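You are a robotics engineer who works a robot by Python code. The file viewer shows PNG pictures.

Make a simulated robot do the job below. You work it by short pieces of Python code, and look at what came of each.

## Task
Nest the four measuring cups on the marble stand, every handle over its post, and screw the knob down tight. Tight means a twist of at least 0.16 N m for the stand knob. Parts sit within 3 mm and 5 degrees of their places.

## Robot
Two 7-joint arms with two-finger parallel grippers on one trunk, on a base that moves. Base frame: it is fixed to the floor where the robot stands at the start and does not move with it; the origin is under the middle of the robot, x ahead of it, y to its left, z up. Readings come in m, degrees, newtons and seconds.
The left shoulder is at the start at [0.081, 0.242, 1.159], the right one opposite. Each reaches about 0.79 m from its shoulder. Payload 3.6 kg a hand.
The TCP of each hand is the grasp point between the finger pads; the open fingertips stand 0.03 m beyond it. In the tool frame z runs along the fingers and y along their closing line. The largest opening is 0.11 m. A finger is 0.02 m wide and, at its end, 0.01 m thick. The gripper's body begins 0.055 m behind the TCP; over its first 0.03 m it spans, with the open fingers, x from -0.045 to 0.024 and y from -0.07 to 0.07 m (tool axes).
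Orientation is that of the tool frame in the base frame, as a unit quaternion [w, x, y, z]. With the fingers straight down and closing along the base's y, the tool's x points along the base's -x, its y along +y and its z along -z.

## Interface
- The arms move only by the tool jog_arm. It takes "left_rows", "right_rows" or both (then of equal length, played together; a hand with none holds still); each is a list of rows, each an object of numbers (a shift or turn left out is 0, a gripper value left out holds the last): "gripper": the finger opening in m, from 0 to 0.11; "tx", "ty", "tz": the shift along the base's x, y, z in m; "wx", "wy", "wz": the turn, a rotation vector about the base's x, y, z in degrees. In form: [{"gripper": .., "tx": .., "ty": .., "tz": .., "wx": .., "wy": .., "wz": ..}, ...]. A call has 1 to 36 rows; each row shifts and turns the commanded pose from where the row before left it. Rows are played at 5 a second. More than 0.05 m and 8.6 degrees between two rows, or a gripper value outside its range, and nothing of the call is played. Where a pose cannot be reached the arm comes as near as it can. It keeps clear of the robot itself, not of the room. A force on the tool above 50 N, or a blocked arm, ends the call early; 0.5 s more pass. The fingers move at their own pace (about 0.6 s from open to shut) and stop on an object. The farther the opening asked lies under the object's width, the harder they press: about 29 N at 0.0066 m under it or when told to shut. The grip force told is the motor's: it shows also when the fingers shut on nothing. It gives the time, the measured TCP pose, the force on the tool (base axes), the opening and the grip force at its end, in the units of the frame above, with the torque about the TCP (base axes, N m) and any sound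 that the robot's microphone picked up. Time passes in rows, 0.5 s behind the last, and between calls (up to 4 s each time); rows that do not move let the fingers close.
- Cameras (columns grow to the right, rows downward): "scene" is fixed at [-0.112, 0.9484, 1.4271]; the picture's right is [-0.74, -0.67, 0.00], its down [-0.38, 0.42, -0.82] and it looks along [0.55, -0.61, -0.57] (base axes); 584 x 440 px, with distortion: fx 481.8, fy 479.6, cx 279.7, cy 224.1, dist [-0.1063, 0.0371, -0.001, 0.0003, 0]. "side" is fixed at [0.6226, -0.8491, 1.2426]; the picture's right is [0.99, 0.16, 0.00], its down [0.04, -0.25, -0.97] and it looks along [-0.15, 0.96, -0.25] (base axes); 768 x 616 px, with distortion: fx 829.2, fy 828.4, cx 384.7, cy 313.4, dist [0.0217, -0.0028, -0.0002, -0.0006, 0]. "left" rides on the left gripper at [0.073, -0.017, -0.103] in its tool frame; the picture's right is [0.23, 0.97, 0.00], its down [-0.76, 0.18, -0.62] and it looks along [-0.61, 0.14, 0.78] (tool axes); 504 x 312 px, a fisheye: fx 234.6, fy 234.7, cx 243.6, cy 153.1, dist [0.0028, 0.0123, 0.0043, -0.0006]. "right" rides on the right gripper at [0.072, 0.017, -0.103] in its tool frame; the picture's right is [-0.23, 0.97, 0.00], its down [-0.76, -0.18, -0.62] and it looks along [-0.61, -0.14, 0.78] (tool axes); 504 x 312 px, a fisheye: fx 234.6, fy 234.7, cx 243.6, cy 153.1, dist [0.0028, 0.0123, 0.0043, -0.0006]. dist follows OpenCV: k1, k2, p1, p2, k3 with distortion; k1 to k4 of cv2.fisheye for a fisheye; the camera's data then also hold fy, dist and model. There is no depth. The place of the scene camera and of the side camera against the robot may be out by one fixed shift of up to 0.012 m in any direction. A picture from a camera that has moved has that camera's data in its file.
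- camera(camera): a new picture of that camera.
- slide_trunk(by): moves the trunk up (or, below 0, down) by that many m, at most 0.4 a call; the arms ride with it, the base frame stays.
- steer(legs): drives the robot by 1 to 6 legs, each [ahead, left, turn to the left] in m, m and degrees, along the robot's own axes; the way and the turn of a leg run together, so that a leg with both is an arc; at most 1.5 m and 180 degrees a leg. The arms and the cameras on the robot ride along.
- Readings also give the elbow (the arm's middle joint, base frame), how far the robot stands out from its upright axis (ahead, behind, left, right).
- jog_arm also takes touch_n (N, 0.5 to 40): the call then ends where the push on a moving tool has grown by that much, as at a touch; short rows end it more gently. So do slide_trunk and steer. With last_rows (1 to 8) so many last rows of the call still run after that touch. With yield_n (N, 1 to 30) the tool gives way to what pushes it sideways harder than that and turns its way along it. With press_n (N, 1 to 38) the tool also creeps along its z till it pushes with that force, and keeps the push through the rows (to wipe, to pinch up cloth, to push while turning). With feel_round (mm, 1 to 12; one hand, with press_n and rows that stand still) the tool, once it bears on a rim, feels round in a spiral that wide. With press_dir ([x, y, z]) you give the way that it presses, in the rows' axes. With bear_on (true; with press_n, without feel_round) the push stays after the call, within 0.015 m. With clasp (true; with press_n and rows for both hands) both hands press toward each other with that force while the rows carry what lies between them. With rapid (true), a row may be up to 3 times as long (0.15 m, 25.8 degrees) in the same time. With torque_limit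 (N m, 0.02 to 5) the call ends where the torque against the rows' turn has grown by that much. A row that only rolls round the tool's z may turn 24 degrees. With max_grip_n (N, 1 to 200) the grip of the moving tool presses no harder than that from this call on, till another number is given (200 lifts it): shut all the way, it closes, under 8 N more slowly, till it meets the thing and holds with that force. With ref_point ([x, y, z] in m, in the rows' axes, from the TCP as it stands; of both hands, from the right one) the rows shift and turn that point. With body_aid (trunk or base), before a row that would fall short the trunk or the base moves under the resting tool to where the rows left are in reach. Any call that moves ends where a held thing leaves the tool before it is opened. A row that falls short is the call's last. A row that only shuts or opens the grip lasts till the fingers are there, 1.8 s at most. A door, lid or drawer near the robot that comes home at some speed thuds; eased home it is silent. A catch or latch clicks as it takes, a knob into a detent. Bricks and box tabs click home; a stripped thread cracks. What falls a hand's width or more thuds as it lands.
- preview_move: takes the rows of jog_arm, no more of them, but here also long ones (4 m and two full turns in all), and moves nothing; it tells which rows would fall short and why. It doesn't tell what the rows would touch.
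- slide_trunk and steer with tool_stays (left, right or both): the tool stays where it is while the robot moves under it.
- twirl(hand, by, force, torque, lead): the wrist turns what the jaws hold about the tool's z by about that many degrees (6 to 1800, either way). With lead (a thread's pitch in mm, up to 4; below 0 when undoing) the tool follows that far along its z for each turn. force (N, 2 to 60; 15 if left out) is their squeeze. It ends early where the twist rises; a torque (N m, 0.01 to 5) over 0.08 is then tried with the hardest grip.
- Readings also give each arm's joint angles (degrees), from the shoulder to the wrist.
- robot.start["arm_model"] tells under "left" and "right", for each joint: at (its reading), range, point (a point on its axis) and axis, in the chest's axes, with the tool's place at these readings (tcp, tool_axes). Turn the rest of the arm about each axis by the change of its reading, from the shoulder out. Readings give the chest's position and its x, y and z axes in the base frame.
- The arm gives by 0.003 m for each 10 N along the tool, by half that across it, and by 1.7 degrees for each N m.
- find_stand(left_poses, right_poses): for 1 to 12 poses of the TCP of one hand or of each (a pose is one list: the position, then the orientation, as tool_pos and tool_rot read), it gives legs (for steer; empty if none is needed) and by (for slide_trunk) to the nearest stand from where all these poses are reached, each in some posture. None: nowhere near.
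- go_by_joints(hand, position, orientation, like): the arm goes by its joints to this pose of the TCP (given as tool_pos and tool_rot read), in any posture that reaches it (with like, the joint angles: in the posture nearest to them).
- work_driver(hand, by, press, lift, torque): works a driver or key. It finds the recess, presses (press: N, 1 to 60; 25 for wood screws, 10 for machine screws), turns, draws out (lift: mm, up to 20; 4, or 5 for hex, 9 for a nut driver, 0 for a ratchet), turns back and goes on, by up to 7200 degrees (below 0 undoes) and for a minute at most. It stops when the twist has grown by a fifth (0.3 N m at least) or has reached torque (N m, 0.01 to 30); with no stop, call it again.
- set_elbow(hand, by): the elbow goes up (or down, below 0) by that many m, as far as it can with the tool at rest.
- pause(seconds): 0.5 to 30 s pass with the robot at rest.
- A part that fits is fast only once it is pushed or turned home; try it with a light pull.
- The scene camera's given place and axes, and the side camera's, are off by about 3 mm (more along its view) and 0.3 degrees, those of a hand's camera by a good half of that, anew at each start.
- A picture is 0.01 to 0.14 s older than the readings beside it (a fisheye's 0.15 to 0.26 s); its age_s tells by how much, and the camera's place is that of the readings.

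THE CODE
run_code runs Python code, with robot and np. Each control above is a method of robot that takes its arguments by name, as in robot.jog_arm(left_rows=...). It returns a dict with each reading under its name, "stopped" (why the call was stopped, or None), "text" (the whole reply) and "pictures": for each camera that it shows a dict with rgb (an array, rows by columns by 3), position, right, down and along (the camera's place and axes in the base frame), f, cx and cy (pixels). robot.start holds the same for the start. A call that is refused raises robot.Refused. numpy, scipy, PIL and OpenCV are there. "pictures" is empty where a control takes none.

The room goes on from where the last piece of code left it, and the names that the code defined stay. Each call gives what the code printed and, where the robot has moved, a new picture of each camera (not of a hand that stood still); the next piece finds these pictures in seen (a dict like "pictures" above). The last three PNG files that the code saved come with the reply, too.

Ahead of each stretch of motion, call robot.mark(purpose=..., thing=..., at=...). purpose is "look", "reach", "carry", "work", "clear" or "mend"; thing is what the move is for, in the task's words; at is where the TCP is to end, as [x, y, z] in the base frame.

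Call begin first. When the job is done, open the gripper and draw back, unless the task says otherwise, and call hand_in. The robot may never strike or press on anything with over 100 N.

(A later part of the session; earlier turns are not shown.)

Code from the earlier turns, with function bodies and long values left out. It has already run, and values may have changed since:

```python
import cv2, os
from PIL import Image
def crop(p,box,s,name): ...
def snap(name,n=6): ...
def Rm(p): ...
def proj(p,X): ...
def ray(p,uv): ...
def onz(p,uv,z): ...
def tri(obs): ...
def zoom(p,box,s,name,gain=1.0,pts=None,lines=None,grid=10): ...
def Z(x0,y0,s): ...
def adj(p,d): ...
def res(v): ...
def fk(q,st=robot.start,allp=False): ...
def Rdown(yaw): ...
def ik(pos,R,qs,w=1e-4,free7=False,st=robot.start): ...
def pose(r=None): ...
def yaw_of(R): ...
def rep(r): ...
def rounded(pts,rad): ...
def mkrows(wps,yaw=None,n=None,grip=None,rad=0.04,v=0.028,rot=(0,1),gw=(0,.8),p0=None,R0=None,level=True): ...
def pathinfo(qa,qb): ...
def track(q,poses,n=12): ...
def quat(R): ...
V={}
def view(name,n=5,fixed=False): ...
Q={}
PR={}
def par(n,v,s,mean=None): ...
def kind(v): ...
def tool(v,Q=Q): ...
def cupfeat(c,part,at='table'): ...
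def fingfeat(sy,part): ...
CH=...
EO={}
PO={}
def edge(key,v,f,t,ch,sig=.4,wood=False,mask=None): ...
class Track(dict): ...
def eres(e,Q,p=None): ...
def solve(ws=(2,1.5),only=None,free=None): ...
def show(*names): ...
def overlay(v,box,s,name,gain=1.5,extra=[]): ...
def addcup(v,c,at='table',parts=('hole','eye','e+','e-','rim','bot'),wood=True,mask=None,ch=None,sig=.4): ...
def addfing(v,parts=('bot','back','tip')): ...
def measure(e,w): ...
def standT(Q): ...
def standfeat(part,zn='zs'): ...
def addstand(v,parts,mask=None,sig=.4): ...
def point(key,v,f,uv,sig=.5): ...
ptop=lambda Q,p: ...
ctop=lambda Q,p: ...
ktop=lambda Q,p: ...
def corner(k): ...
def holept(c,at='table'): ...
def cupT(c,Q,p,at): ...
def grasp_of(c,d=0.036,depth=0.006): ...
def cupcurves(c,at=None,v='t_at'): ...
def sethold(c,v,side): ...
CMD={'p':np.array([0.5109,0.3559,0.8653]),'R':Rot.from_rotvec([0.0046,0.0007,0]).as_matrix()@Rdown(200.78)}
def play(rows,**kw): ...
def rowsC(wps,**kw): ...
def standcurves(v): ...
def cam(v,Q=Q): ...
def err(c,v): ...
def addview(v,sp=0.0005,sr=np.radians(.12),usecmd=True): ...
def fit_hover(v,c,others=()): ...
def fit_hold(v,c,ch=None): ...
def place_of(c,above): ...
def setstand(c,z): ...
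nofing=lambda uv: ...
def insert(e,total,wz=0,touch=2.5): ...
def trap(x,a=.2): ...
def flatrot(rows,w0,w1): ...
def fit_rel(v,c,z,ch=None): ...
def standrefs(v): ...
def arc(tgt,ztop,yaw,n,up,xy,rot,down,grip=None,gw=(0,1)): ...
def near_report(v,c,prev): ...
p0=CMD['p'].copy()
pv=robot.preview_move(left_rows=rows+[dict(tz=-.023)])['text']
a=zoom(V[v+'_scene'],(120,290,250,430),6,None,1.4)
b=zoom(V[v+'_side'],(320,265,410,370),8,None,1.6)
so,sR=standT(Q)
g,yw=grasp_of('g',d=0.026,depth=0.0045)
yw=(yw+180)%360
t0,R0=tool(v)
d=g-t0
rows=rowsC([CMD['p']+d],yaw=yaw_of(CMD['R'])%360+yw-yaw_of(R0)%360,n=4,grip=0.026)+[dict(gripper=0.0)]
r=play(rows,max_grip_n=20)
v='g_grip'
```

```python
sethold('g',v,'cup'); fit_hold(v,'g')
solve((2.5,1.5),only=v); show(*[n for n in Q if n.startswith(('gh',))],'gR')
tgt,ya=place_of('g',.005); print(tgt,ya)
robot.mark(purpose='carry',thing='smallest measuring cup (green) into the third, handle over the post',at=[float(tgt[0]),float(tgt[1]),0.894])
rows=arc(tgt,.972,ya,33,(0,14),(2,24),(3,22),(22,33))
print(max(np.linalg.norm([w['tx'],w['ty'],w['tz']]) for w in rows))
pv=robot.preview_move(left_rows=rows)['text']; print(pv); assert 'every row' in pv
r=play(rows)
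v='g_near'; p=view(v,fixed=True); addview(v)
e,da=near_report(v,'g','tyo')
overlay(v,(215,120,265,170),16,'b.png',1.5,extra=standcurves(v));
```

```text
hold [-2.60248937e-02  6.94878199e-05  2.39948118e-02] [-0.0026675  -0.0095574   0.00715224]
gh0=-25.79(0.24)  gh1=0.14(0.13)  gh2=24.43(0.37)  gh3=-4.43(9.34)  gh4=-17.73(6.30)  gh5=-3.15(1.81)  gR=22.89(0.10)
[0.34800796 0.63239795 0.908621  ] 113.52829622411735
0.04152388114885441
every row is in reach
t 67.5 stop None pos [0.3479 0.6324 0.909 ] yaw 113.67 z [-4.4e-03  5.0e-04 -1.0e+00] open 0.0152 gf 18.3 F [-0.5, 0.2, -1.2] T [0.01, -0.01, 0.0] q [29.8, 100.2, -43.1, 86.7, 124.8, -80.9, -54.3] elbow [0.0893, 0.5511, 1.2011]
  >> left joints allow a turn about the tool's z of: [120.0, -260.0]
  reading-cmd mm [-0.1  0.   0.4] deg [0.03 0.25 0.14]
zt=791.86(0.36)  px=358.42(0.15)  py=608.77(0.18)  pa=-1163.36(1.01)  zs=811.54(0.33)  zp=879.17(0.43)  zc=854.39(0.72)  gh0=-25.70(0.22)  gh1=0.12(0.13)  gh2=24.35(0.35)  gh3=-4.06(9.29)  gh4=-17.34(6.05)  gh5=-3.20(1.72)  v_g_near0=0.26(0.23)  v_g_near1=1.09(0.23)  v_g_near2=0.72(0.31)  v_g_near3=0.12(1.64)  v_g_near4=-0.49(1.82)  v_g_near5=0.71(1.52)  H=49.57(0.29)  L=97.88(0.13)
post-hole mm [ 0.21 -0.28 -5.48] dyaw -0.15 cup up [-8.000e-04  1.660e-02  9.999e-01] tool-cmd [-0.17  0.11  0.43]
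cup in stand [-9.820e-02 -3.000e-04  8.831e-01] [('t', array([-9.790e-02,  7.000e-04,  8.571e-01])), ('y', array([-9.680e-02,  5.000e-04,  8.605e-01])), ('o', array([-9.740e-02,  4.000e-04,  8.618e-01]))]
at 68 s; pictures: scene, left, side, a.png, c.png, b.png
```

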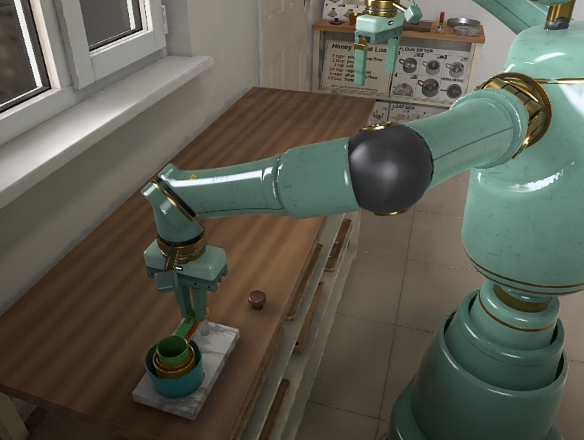

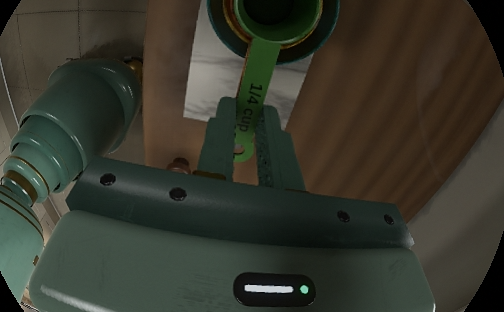

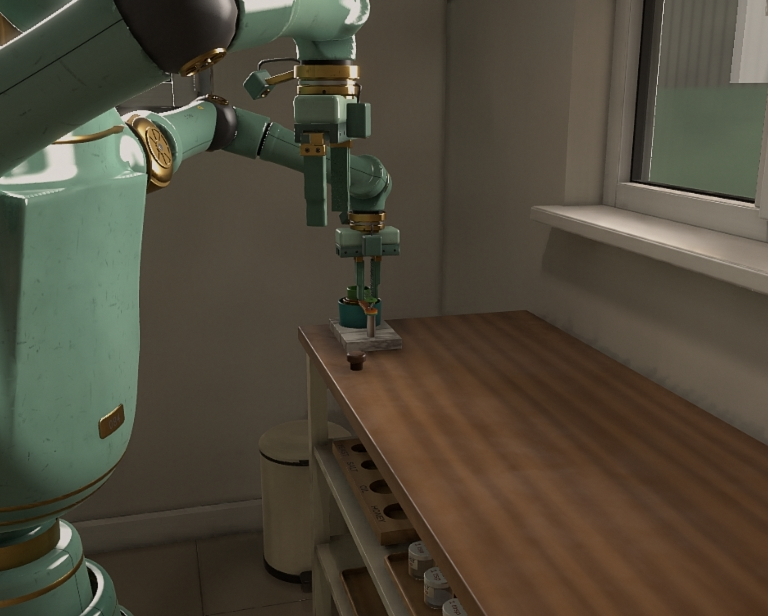

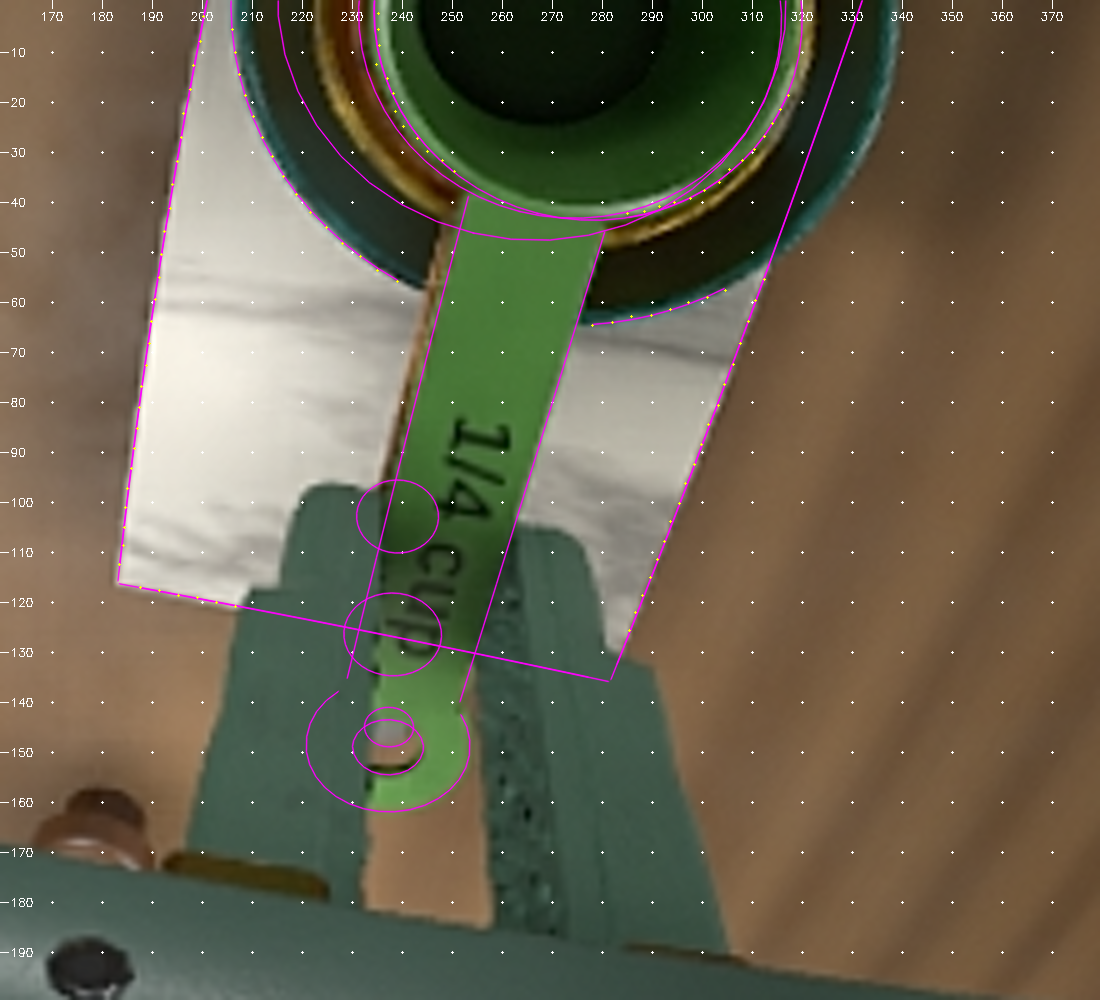

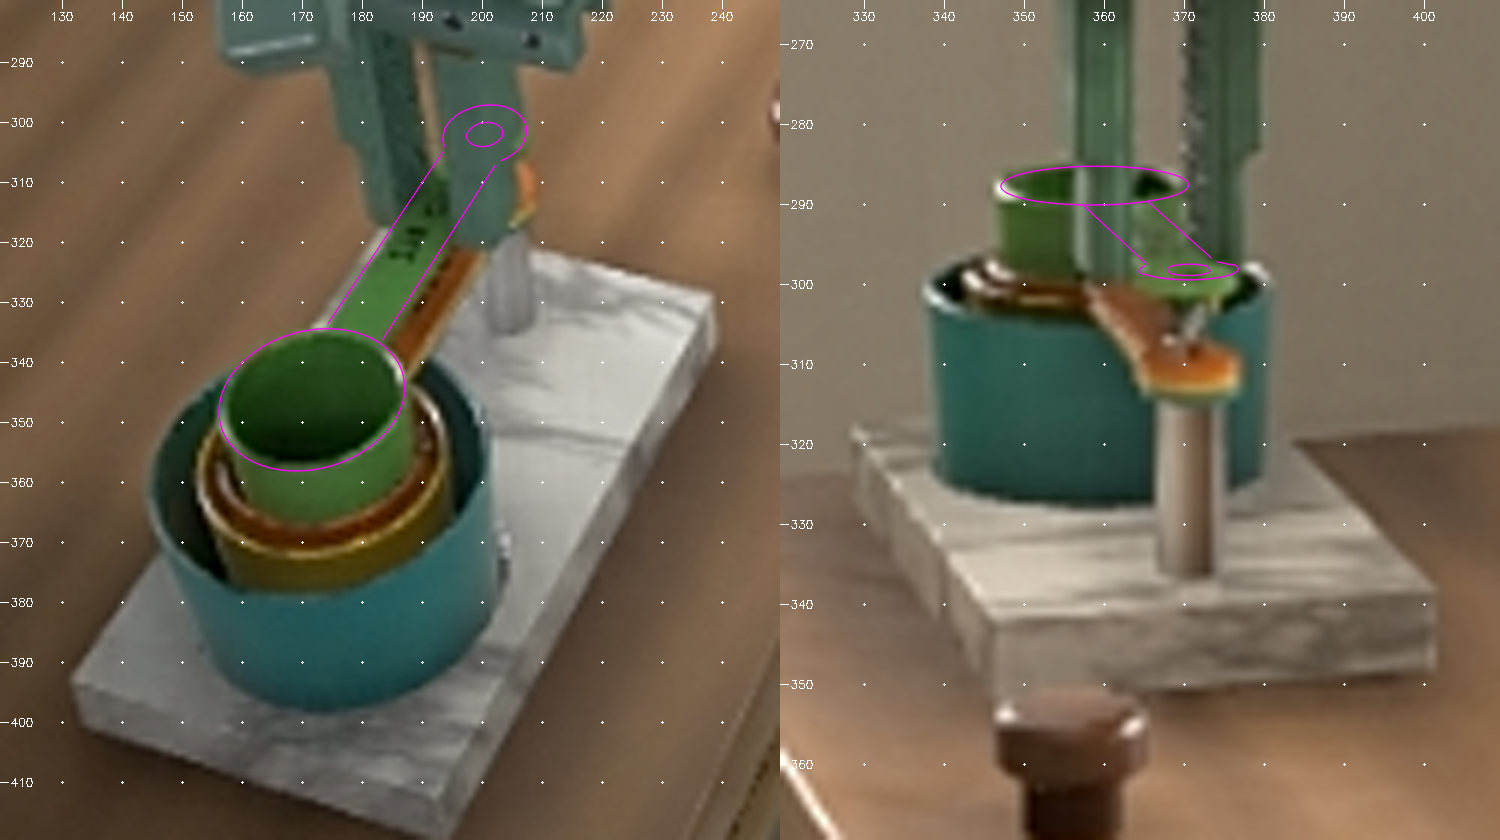

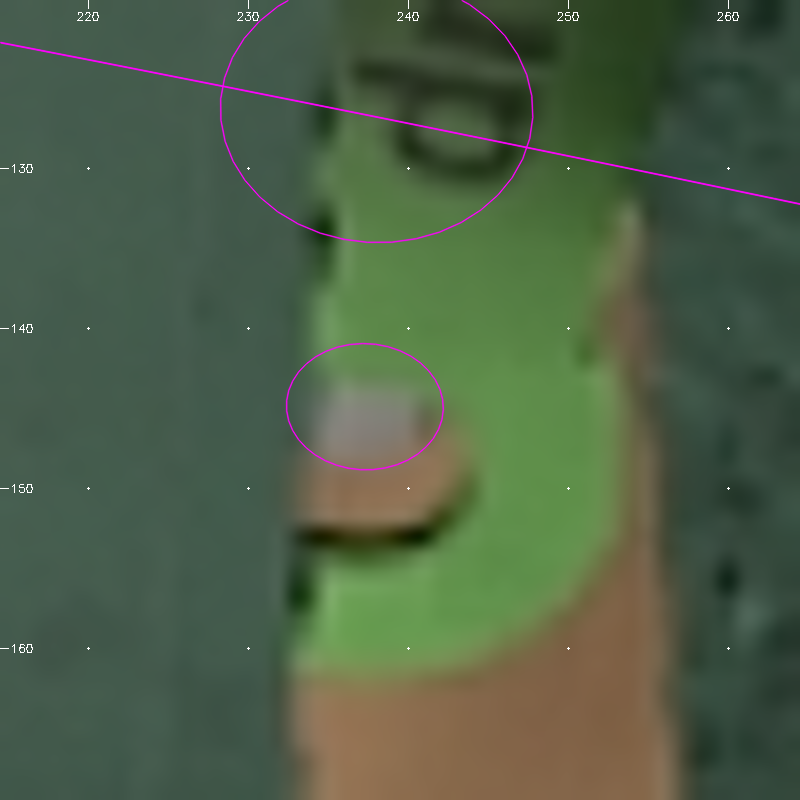

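```python
r=insert(np.array([0.0001,-.0003]),.0155,wz=-.25,touch=3)
v='g_in'; p=view(v,3,fixed=True); addview(v)
overlay(v,(160,0,380,200),5,'a.png',1.5,extra=cupcurves('g',v=v)+standcurves(v));
a=zoom(V[v+'_scene'],(120,280,250,420),6,None,1.4); b=zoom(V[v+'_side'],(320,265,410,370),8,None,1.6); Image.fromarray(np.hstack([a,b])).save('c.png')
show('kx','ky','kz','zt')
a=zoom(V[v+'_side'],(340,343,372,375),18,None,2.5,grid=5); b=zoom(V[v+'_scene'],(241,284,273,316),18,None,2.2,grid=5); c=zoom(V['t_at'],(383,23,431,71),12,None,2.2,grid=5)
Image.fromarray(np.hstack([a,b,c])).save('b.png')
```

```text
t 69.7 stop stopped in row 7 (left hand): the force on the tool changed by as much as was asked; the commanded pose now lies on the row's line, as far along as the tool got pos [0.3477 0.633  0.8956] yaw 113.26 z [-0.0011 -0.0017 -1.    ] open 0.0152 gf 18.2 F [0.0, -0.6, 0.6] T [-0.02, -0.01, 0.02] q [29.4, 98.8, -43.7, 86.0, 123.3, -79.5, -55.2] elbow [0.0905, 0.5561, 1.1938]
  >> left joints allow a turn about the tool's z of: [120.0, -260.0]
  >> stopped in row 7 (left hand): the force on the tool changed by as much as was asked; the commanded pose now lies on the row's line, as far along as the tool got
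  reading-cmd mm [0. 0. 0.] deg [0. 0. 0.]
kx=354.00(0.52)  ky=484.16(0.65)  kz=815.41(0.95)  zt=791.86(0.36)
at 70 s; pictures: scene, left, side, a.png, c.png, b.png
```

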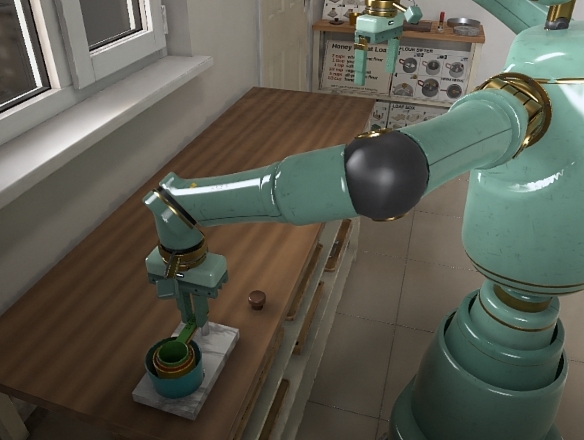

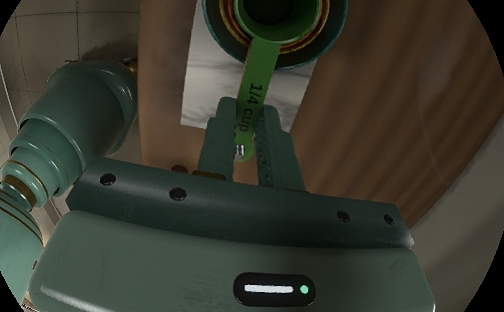

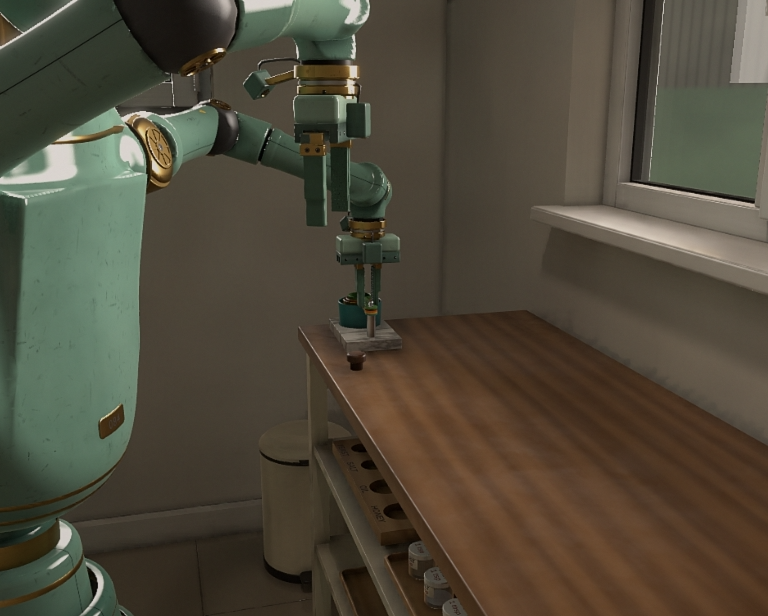

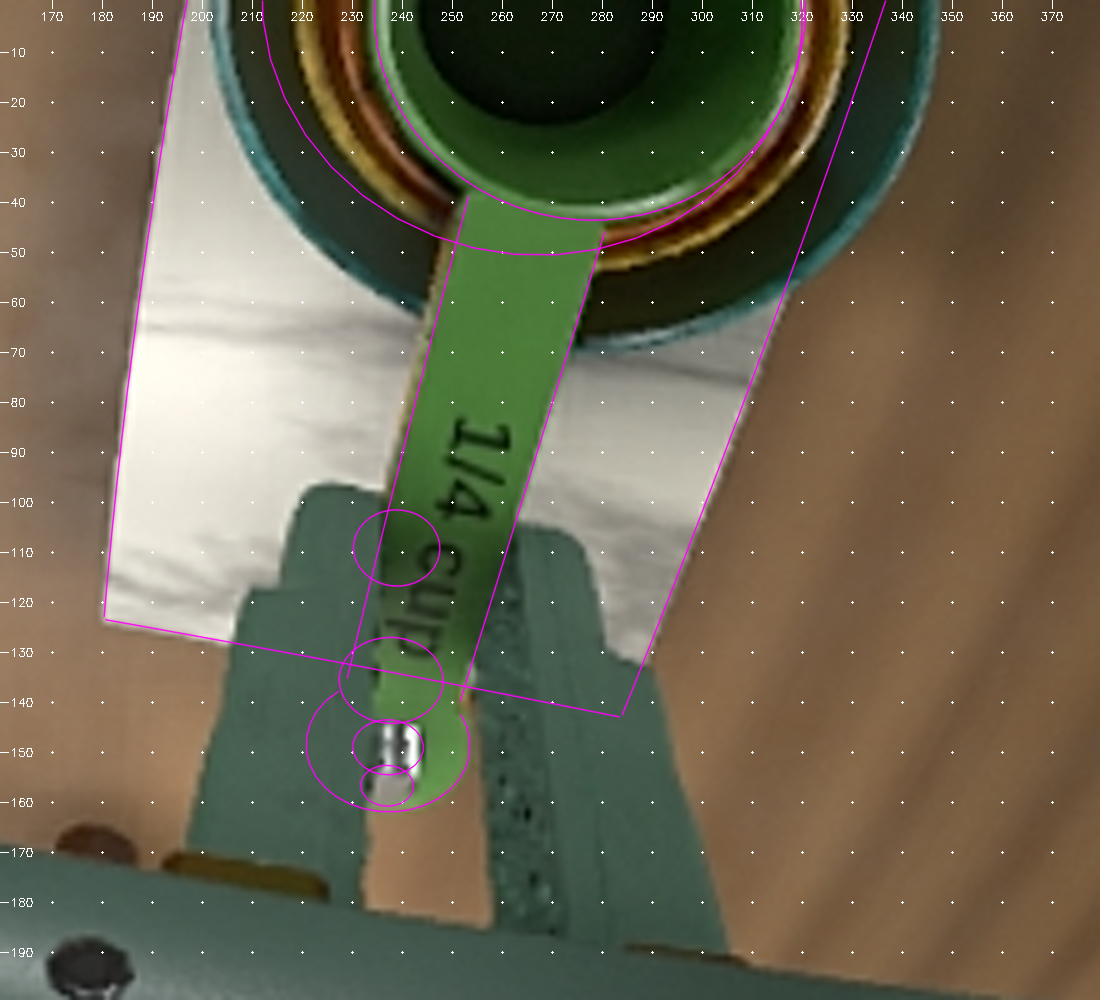

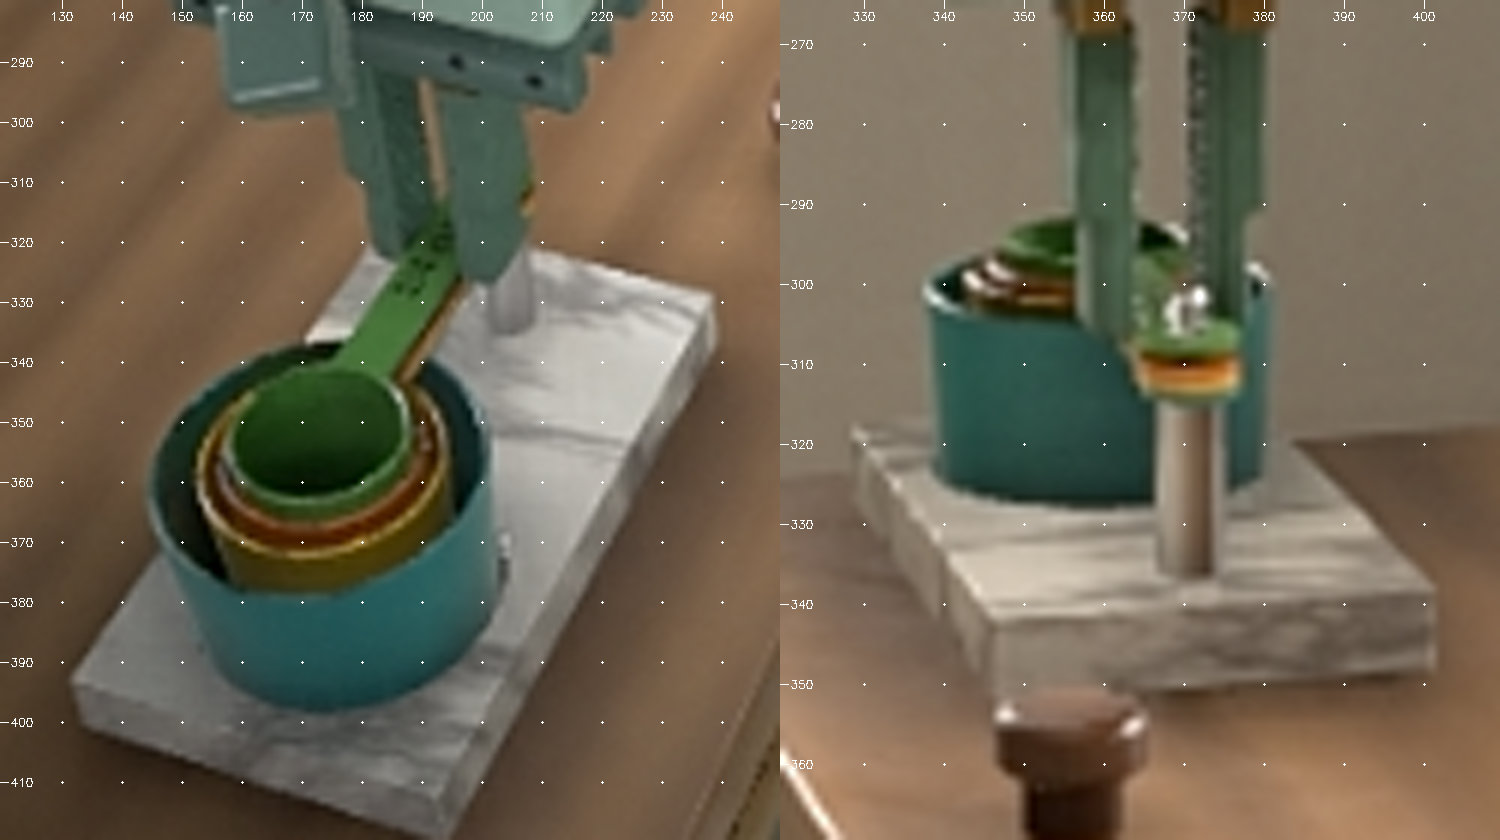

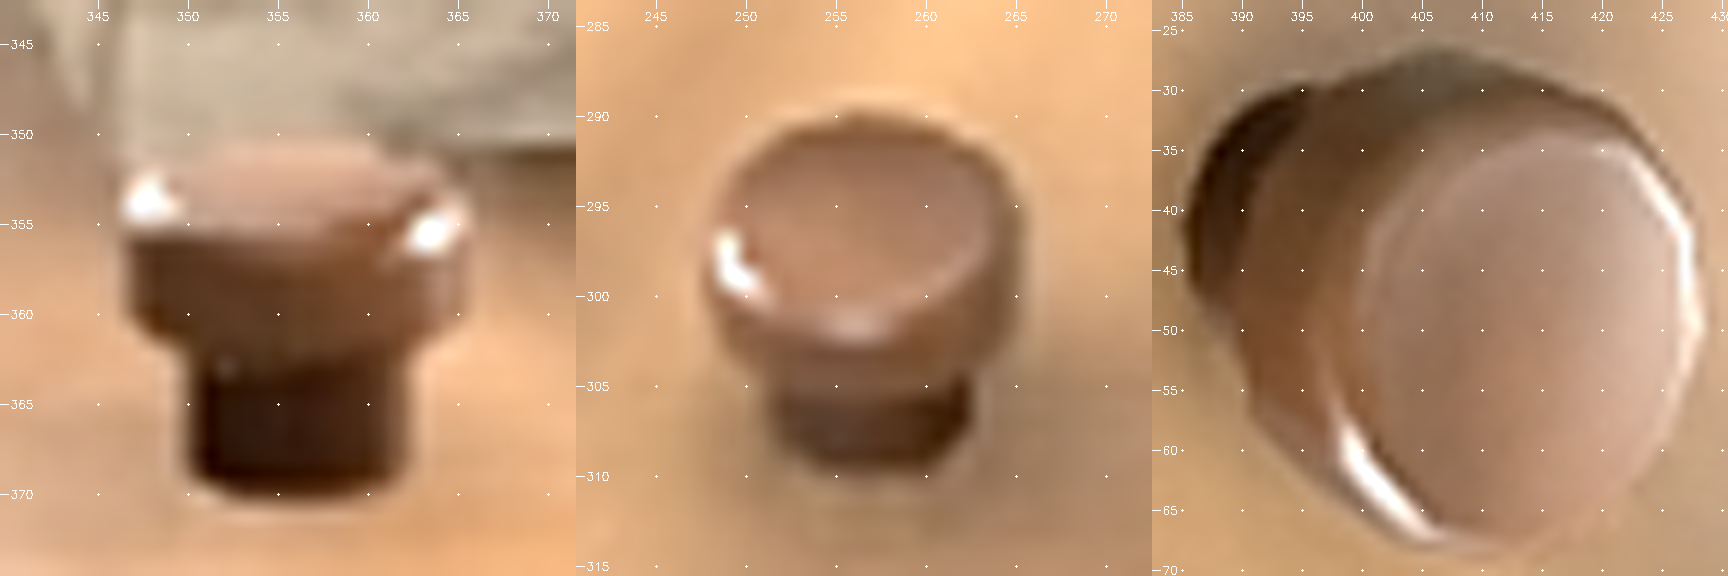

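```python
robot.mark(purpose='clear',thing='smallest measuring cup (green)',at=CMD['p'].tolist())
r=play([dict(gripper=0.036)])
v='g_rel'; p=view(v,4); addview(v)
overlay(v,(160,0,380,200),5,'c.png',1.5,extra=standcurves(v));
g=np.array([Q['kx'],Q['ky'],0.830])
robot.mark(purpose='reach',thing='stand knob',at=g.tolist())
rows=arc(g+[0,0,.035],.932,203.3,19,(0,5),(3,16),(4,19),(9,19),grip=0.056,gw=(0,8))
pv=robot.preview_move(left_rows=rows+[dict(tz=-.035)])['text']; print(pv); assert 'every row' in pv
r=play(rows)
v='k_hov'; p=view(v,fixed=True); addview(v)
overlay(v,(130,0,504,220),4,'a.png',1.5,extra=standcurves(v));
a=zoom(V[v+'_scene'],(120,290,250,430),6,None,1.4); b=zoom(V[v+'_side'],(320,265,410,370),8,None,1.6); c=zoom(p,(212,50,282,120),12,None,1.8,pts=proj(cam(v),[Q['kx'],Q['ky'],.8175])); Image.fromarray(np.hstack([a,b,c])).save('b.png')
```

```text
t 70.2 stop None pos [0.3475 0.631  0.895 ] yaw 113.26 z [-0.0011 -0.0017 -1.    ] open 0.0359 gf 0.1 F [-0.2, -0.1, -0.3] T [-0.03, 0.03, -0.01] q [29.4, 98.8, -43.8, 86.1, 123.3, -79.3, -55.2] elbow [0.0905, 0.5561, 1.1938]
  >> left joints allow a turn about the tool's z of: [120.0, -260.0]
  reading-cmd mm [-0.6 -1.1 -0.6] deg [-0.1   0.06 -0.02]
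every row is in reach
t 74.4 stop None pos [0.353 0.485 0.865] yaw 203.32 z [-0.0024  0.0016 -1.    ] open 0.0555 gf 0.2 F [0.0, -0.1, 0.2] T [-0.01, 0.02, -0.01] q [7.9, 98.9, -25.6, 113.2, 107.6, -72.3, 65.4] elbow [0.1083, 0.5541, 1.1931]
  >> left joints allow a turn about the tool's z of: [240.0, -110.0]
  reading-cmd mm [-1.   0.8 -0. ] deg [0.09 0.14 0.02]
at 74 s; pictures: scene, left, side, c.png, a.png
```

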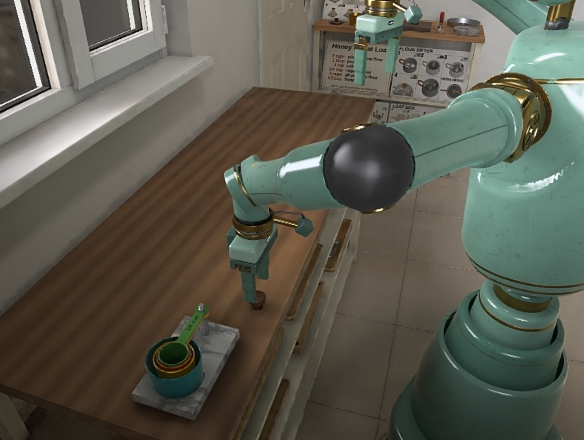

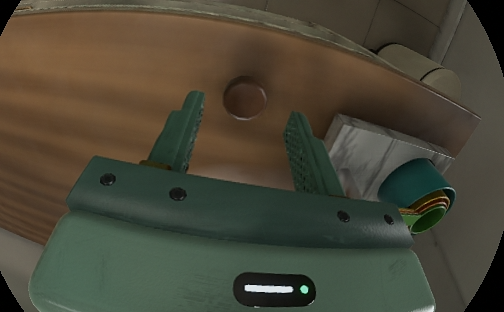

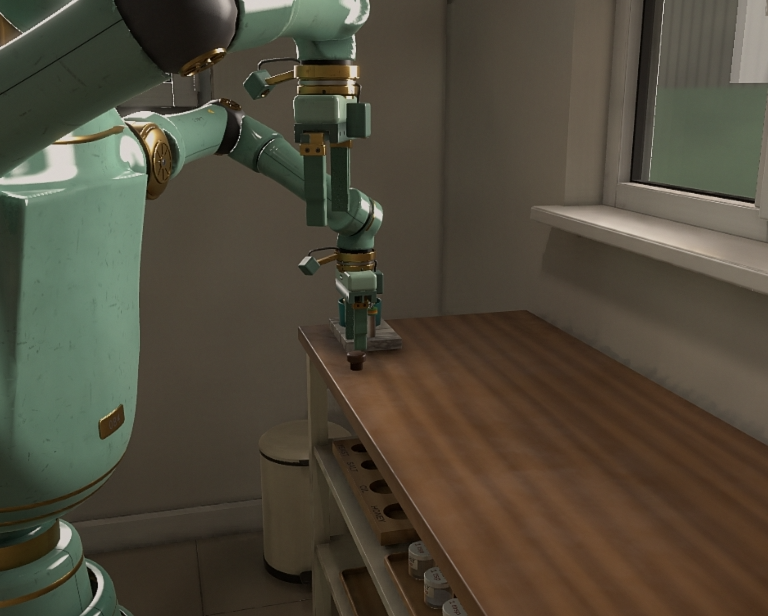

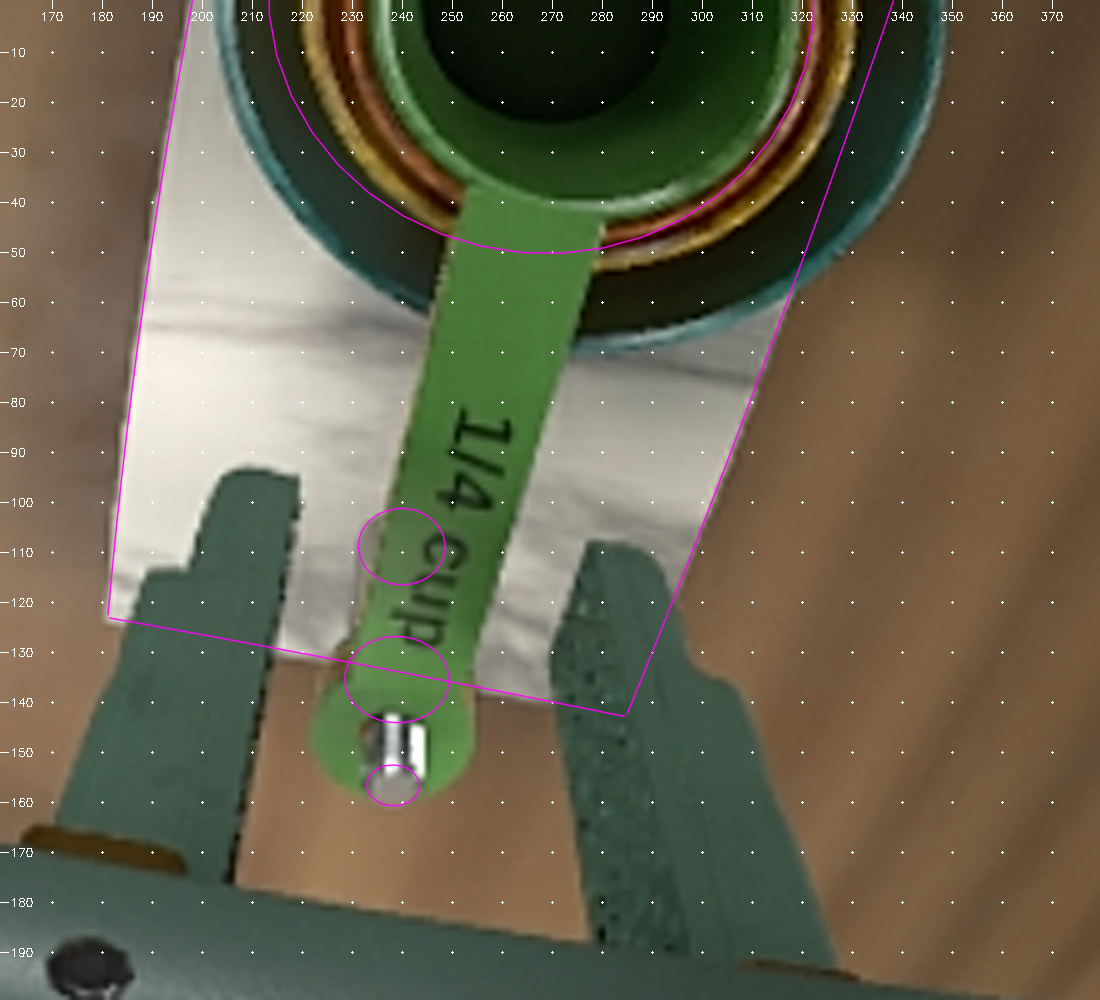

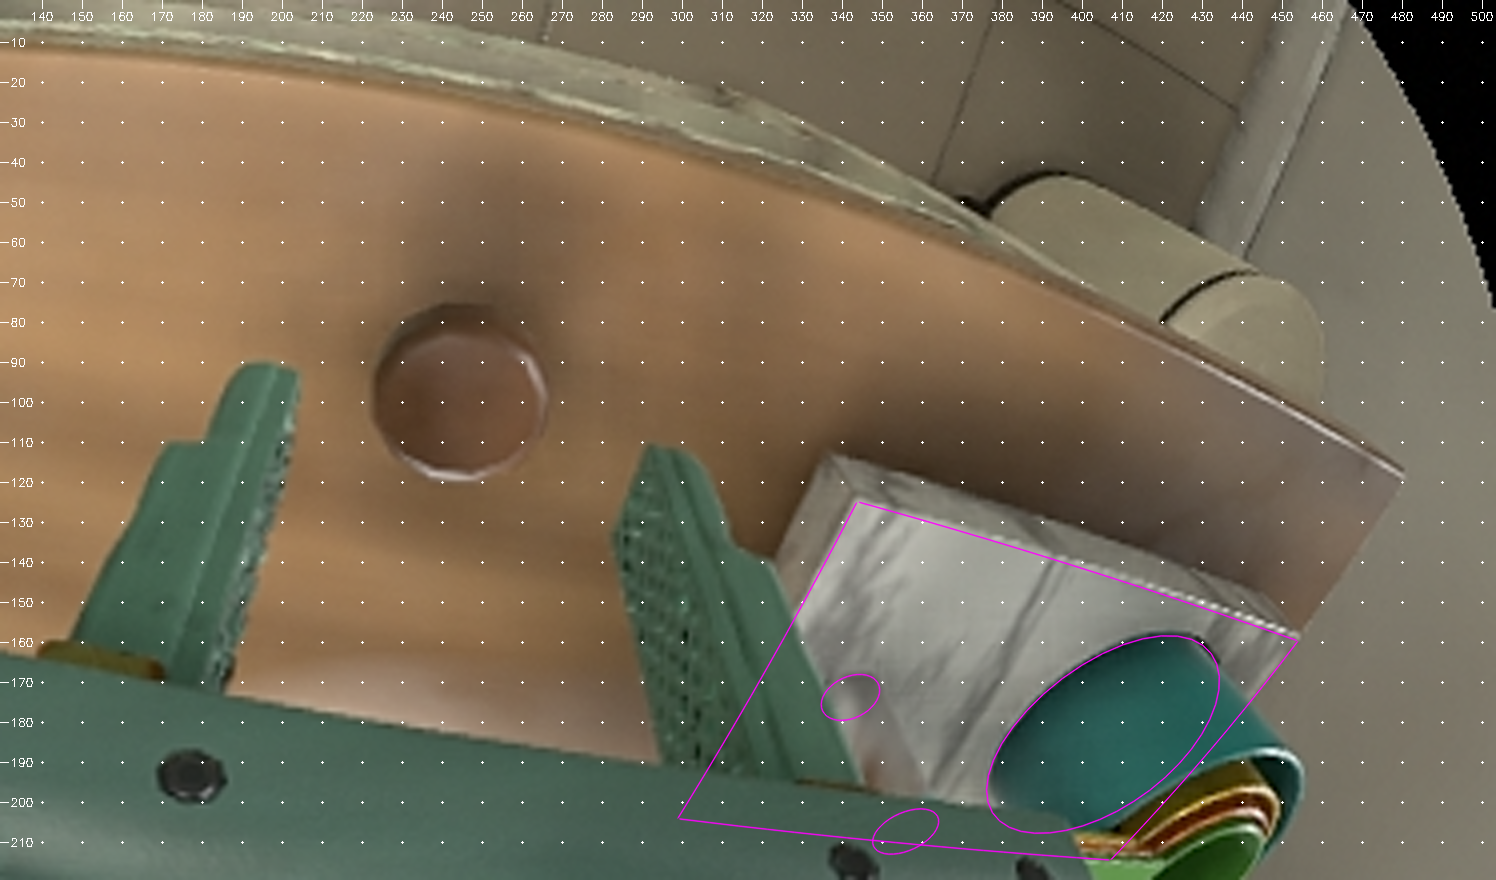

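```python
for k in [k for k in PO if k.startswith('knob')]: del PO[k]
par('kR',.0158,.002); par('k1',.014,.002); par('k2',.024,.002); par('k3',.026,.002); par('kT',.014,.002); par('kN',.0105,.001)
def knobT(Q,p,at):
    if at=='table': return np.array([Q['kx'],Q['ky'],Q['zt']]),np.eye(3)
    if at=='hand':
        t,R=p['T']; return t+R@[Q['kh0'],Q['kh1'],Q['kh2']],R@np.diag([1.,-1,-1])
    return np.array([Q['ksx'],Q['ksy'],Q['ksz']]),np.eye(3)
def knobfeat(part,at='table'):
    def f(Q,p,t):
        o,R=knobT(Q,p,at); cs=np.c_[np.cos(t),np.sin(t),0*t]
        r_,z={'neck':lambda:(Q['kN'],0),'under':lambda:(Q['kR'],Q['k1']),'upper':lambda:(Q['kR'],Q['k2']),'top':lambda:(Q['kT'],Q['k3'])}[part]()
        return (cs*r_+[0,0,z])@R.T+o,cs@R.T
    return f
def addknob(v,parts,at='table',mask=None):
    p=cam(v); o,R=knobT(Q,p,at); cp=R.T@(p['position']-o); az=np.arctan2(cp[1],cp[0])
    for k in parts:
        t={'neck':az+np.linspace(-.9,.9,10),'under':az+np.linspace(-1.4,1.4,20),'under2':az+np.r_[np.linspace(-1.45,-.9,6),np.linspace(.9,1.45,6)],'upper':az+np.pi+np.linspace(-1.5,1.5,24),'upper2':az+np.pi+np.r_[np.linspace(-1.5,-.8,7),np.linspace(.8,1.5,7)]}[k]
        edge(f'{v}:k:{k}',v,knobfeat(k.rstrip('2'),at),t,'dark' if k[:5]!='upper' else 'any',sig=.5,mask=mask)
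addknob('k_hov',['under','upper']); addknob('t_hov',['neck','under2','upper']); addknob('t_at',['neck','under2','upper']); addknob('t_at2',['neck','under2','upper2']); addknob('scene',['neck','under2','upper2']); addknob('side',['neck','under2']); addknob('y_near',['neck']); addknob('g_near',['neck'])
addstand(v,['front','s-'],mask=lambda uv:(uv[:,1]<138)|((uv[:,0]>331)&(uv[:,0]<430)))
solve((2.5,1.5,1.5),only=tuple(k for k in EO if ':k:' in k or k.startswith(v))); show(*[n for n in Q if n.startswith(('k','v_'+v))],'zt')
def kc(v,at='table'): return [knobfeat(k,at)(Q,cam(v),np.linspace(0,6.29,40))[0] for k in('neck','under','upper','top')]
Image.fromarray(np.hstack([overlay(v,(215,68,275,128),10,None,2),overlay('t_at',(377,17,437,77),10,None,2),overlay('side',(341,345,371,375),20,None,2,extra=kc('side'))])).save('a.png')
# rectified top view of the knob
p=cam(v); gx,gy=np.meshgrid(np.linspace(-.022,.022,700),np.linspace(.022,-.022,700)); uv=proj(p,np.c_[gx.ravel()+Q['kx'],gy.ravel()+Q['ky'],0*gx.ravel()+Q['zt']+.025]).reshape(700,700,2).astype(np.float32)
im=cv2.remap(V[v]['f32'].astype(np.float32),uv[...,0],uv[...,1],cv2.INTER_CUBIC); Image.fromarray((im*2).clip(0,255).astype(np.uint8)).save('b.png')
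t0,R0=tool(v); print(R0.T@(knobT(Q,None,'table')[0]-t0),t0-CMD['p'])
```

```text
kx=354.24(0.18)  ky=485.20(0.19)  kz=817.00(10.00)  v_k_hov0=0.69(0.24)  v_k_hov1=-0.19(0.25)  v_k_hov2=0.23(0.34)  v_k_hov3=1.51(1.88)  v_k_hov4=0.23(2.02)  v_k_hov5=-4.19(1.46)  kR=16.55(0.12)  k1=13.75(0.39)  k2=22.64(0.36)  k3=26.00(2.00)  kT=14.00(2.00)  kN=12.67(0.17)  zt=791.32(0.35)
[-0.00059941 -0.0001882   0.07387801] [-0.00025322  0.0009199   0.00020186]
at 74 s; pictures: a.png, b.png
```

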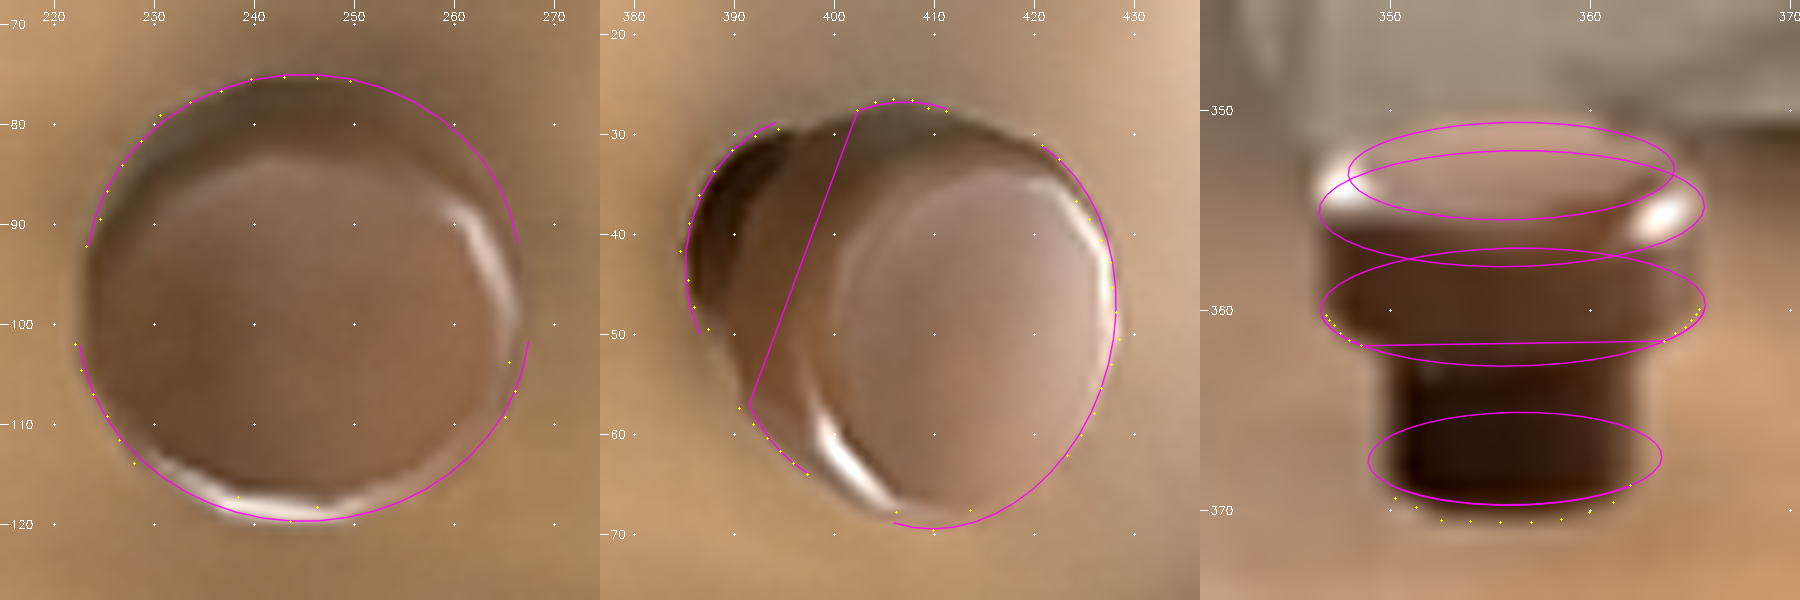

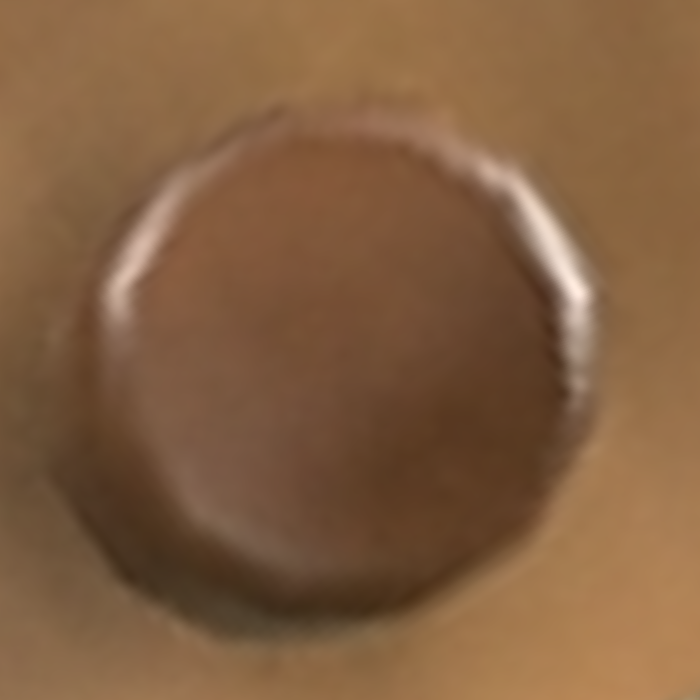

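```python
par('k0',0,.002); PR['kN']=(.011,.0004)
def knobfeat(part,at='table'):
    def f(Q,p,t):
        o,R=knobT(Q,p,at); cs=np.c_[np.cos(t),np.sin(t),0*t]
        a,b={'neck':('kN','k0'),'under':('kR','k1'),'upper':('kR','k2'),'top':('kT','k3')}[part]
        return (cs*Q[a]+[0,0,Q[b]])@R.T+o,cs@R.T
    return f
for k,e_ in EO.items():
    if k.endswith(':k:neck'): e_['f']=knobfeat('neck')
solve((1.5,),only=tuple(k for k in EO if ':k:' in k)); show(*[n for n in Q if n.startswith(('k',))],'zt')
t0,R0=tool(v); d=np.array([Q['kx'],Q['ky'],0.830])-t0; print(d)
assert np.abs(d[:2]).max()<.003
r=play(rowsC([CMD['p']+d],yaw=211,n=5,grip=0.044)+[dict(gripper=0.0)],max_grip_n=25)
v='k_grip'; p=view(v,fixed=True); addview(v)
overlay(v,(200,70,300,160),10,'a.png',2,extra=kc(v));
```

```text
kx=354.25(0.18)  ky=485.15(0.19)  kz=817.00(10.00)  kR=16.52(0.12)  k1=13.05(0.40)  k2=22.23(0.36)  k3=26.00(2.00)  kT=14.00(2.00)  kN=11.07(0.23)  k0=-3.02(0.37)  zt=791.82(0.36)
[ 0.0005207   0.00013911 -0.03524974]
t 76.6 stop None pos [0.3534 0.4845 0.8296] yaw 211.07 z [-1.9e-03 -5.0e-04 -1.0e+00] open 0.0321 gf 23.6 F [0.8, 0.1, 0.2] T [-0.01, 0.02, 0.01] q [5.8, 91.7, -24.2, 110.6, 101.9, -74.5, 74.3] elbow [0.1043, 0.5525, 1.1558]
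  >> left joints allow a turn about the tool's z of: [240.0, -100.0]
  reading-cmd mm [-1.1  0.2 -0.2] deg [-0.03  0.11  0.07]
at 77 s; pictures: scene, left, side, a.png
```

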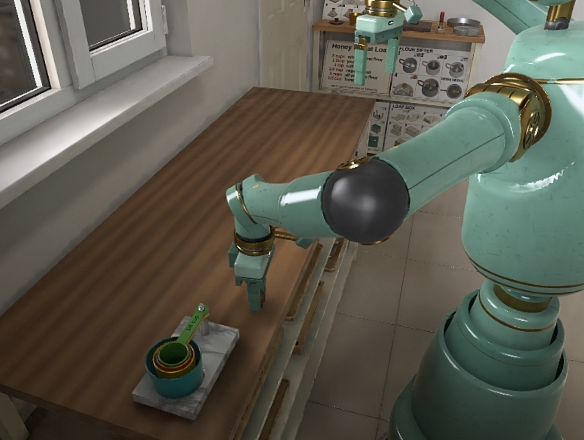

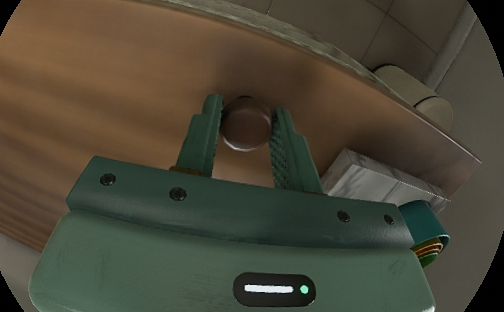

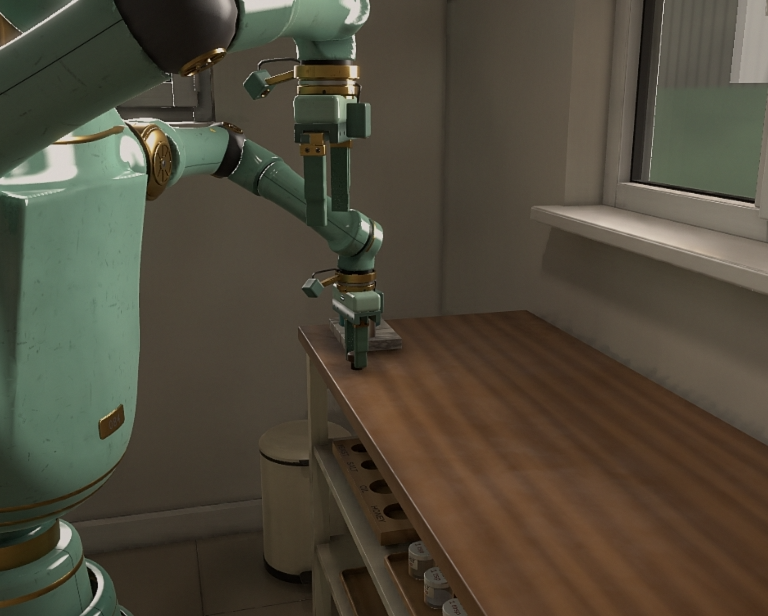

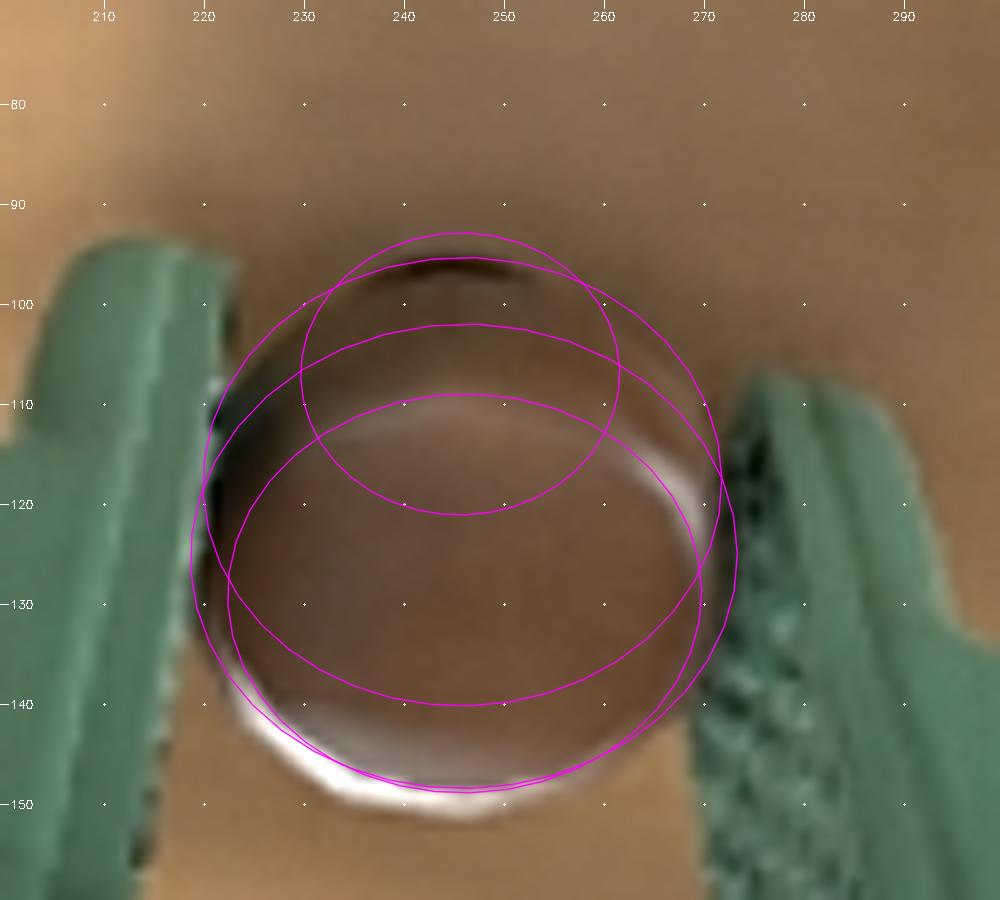

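```python
addstand(v,['front','s-'],mask=lambda uv:(uv[:,1]<195)&(uv[:,0]>338)&(uv[:,0]<430))
addknob(v,['under','upper'],mask=lambda uv:(uv[:,0]>223)&(uv[:,0]<267)&~((uv[:,1]<100)&(uv[:,0]>235)&(uv[:,0]<255)))
solve((3.5,1.5),only=v); show(*[n for n in Q if n.startswith(('k','v_'+v))],'zt')
t0,R0=tool(v); kh=R0.T@(knobT(Q,None,'table')[0]-t0); print(kh,t0-CMD['p'])
def fingcurves(v):
    t,R=cam(v)['T']; L=[]
    for sy in(-1,1):
        for y in (cam(v)['open']/2,cam(v)['open']/2+.01):
            L.append(t+np.array([[.01,sy*y,.0],[.01,sy*y,.03],[-.01,sy*y,.03],[-.01,sy*y,0]])@R.T)
    return L
Image.fromarray(np.hstack([overlay(v,(215,93,275,153),10,None,2),zoom(V[v+'_scene'],(241,285,271,315),20,None,2,grid=5),zoom(V[v+'_side'],(341,345,371,375),20,None,2.5,grid=5)])).save('a.png')
Image.fromarray(np.hstack([overlay(v+'_scene',(241,285,271,315),20,None,2,extra=kc(v)+fingcurves(v)),overlay(v+'_side',(341,345,371,375),20,None,2.5,extra=kc(v)+fingcurves(v))])).save('b.png')
```

```text
kx=354.20(0.17)  ky=485.21(0.18)  kz=817.00(10.00)  kR=16.54(0.12)  k1=13.01(0.39)  k2=22.05(0.34)  k3=26.00(2.00)  kT=14.00(2.00)  kN=11.08(0.23)  k0=-3.07(0.37)  v_k_grip0=0.76(0.24)  v_k_grip1=-0.34(0.25)  v_k_grip2=-0.04(0.31)  v_k_grip3=-1.12(1.85)  v_k_grip4=-0.54(2.04)  v_k_grip5=0.22(1.51)  zt=791.91(0.35)
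[-0.00083708  0.00101585  0.03717152] [-0.00043523 -0.00040085 -0.00066858]
at 77 s; pictures: a.png, b.png
```

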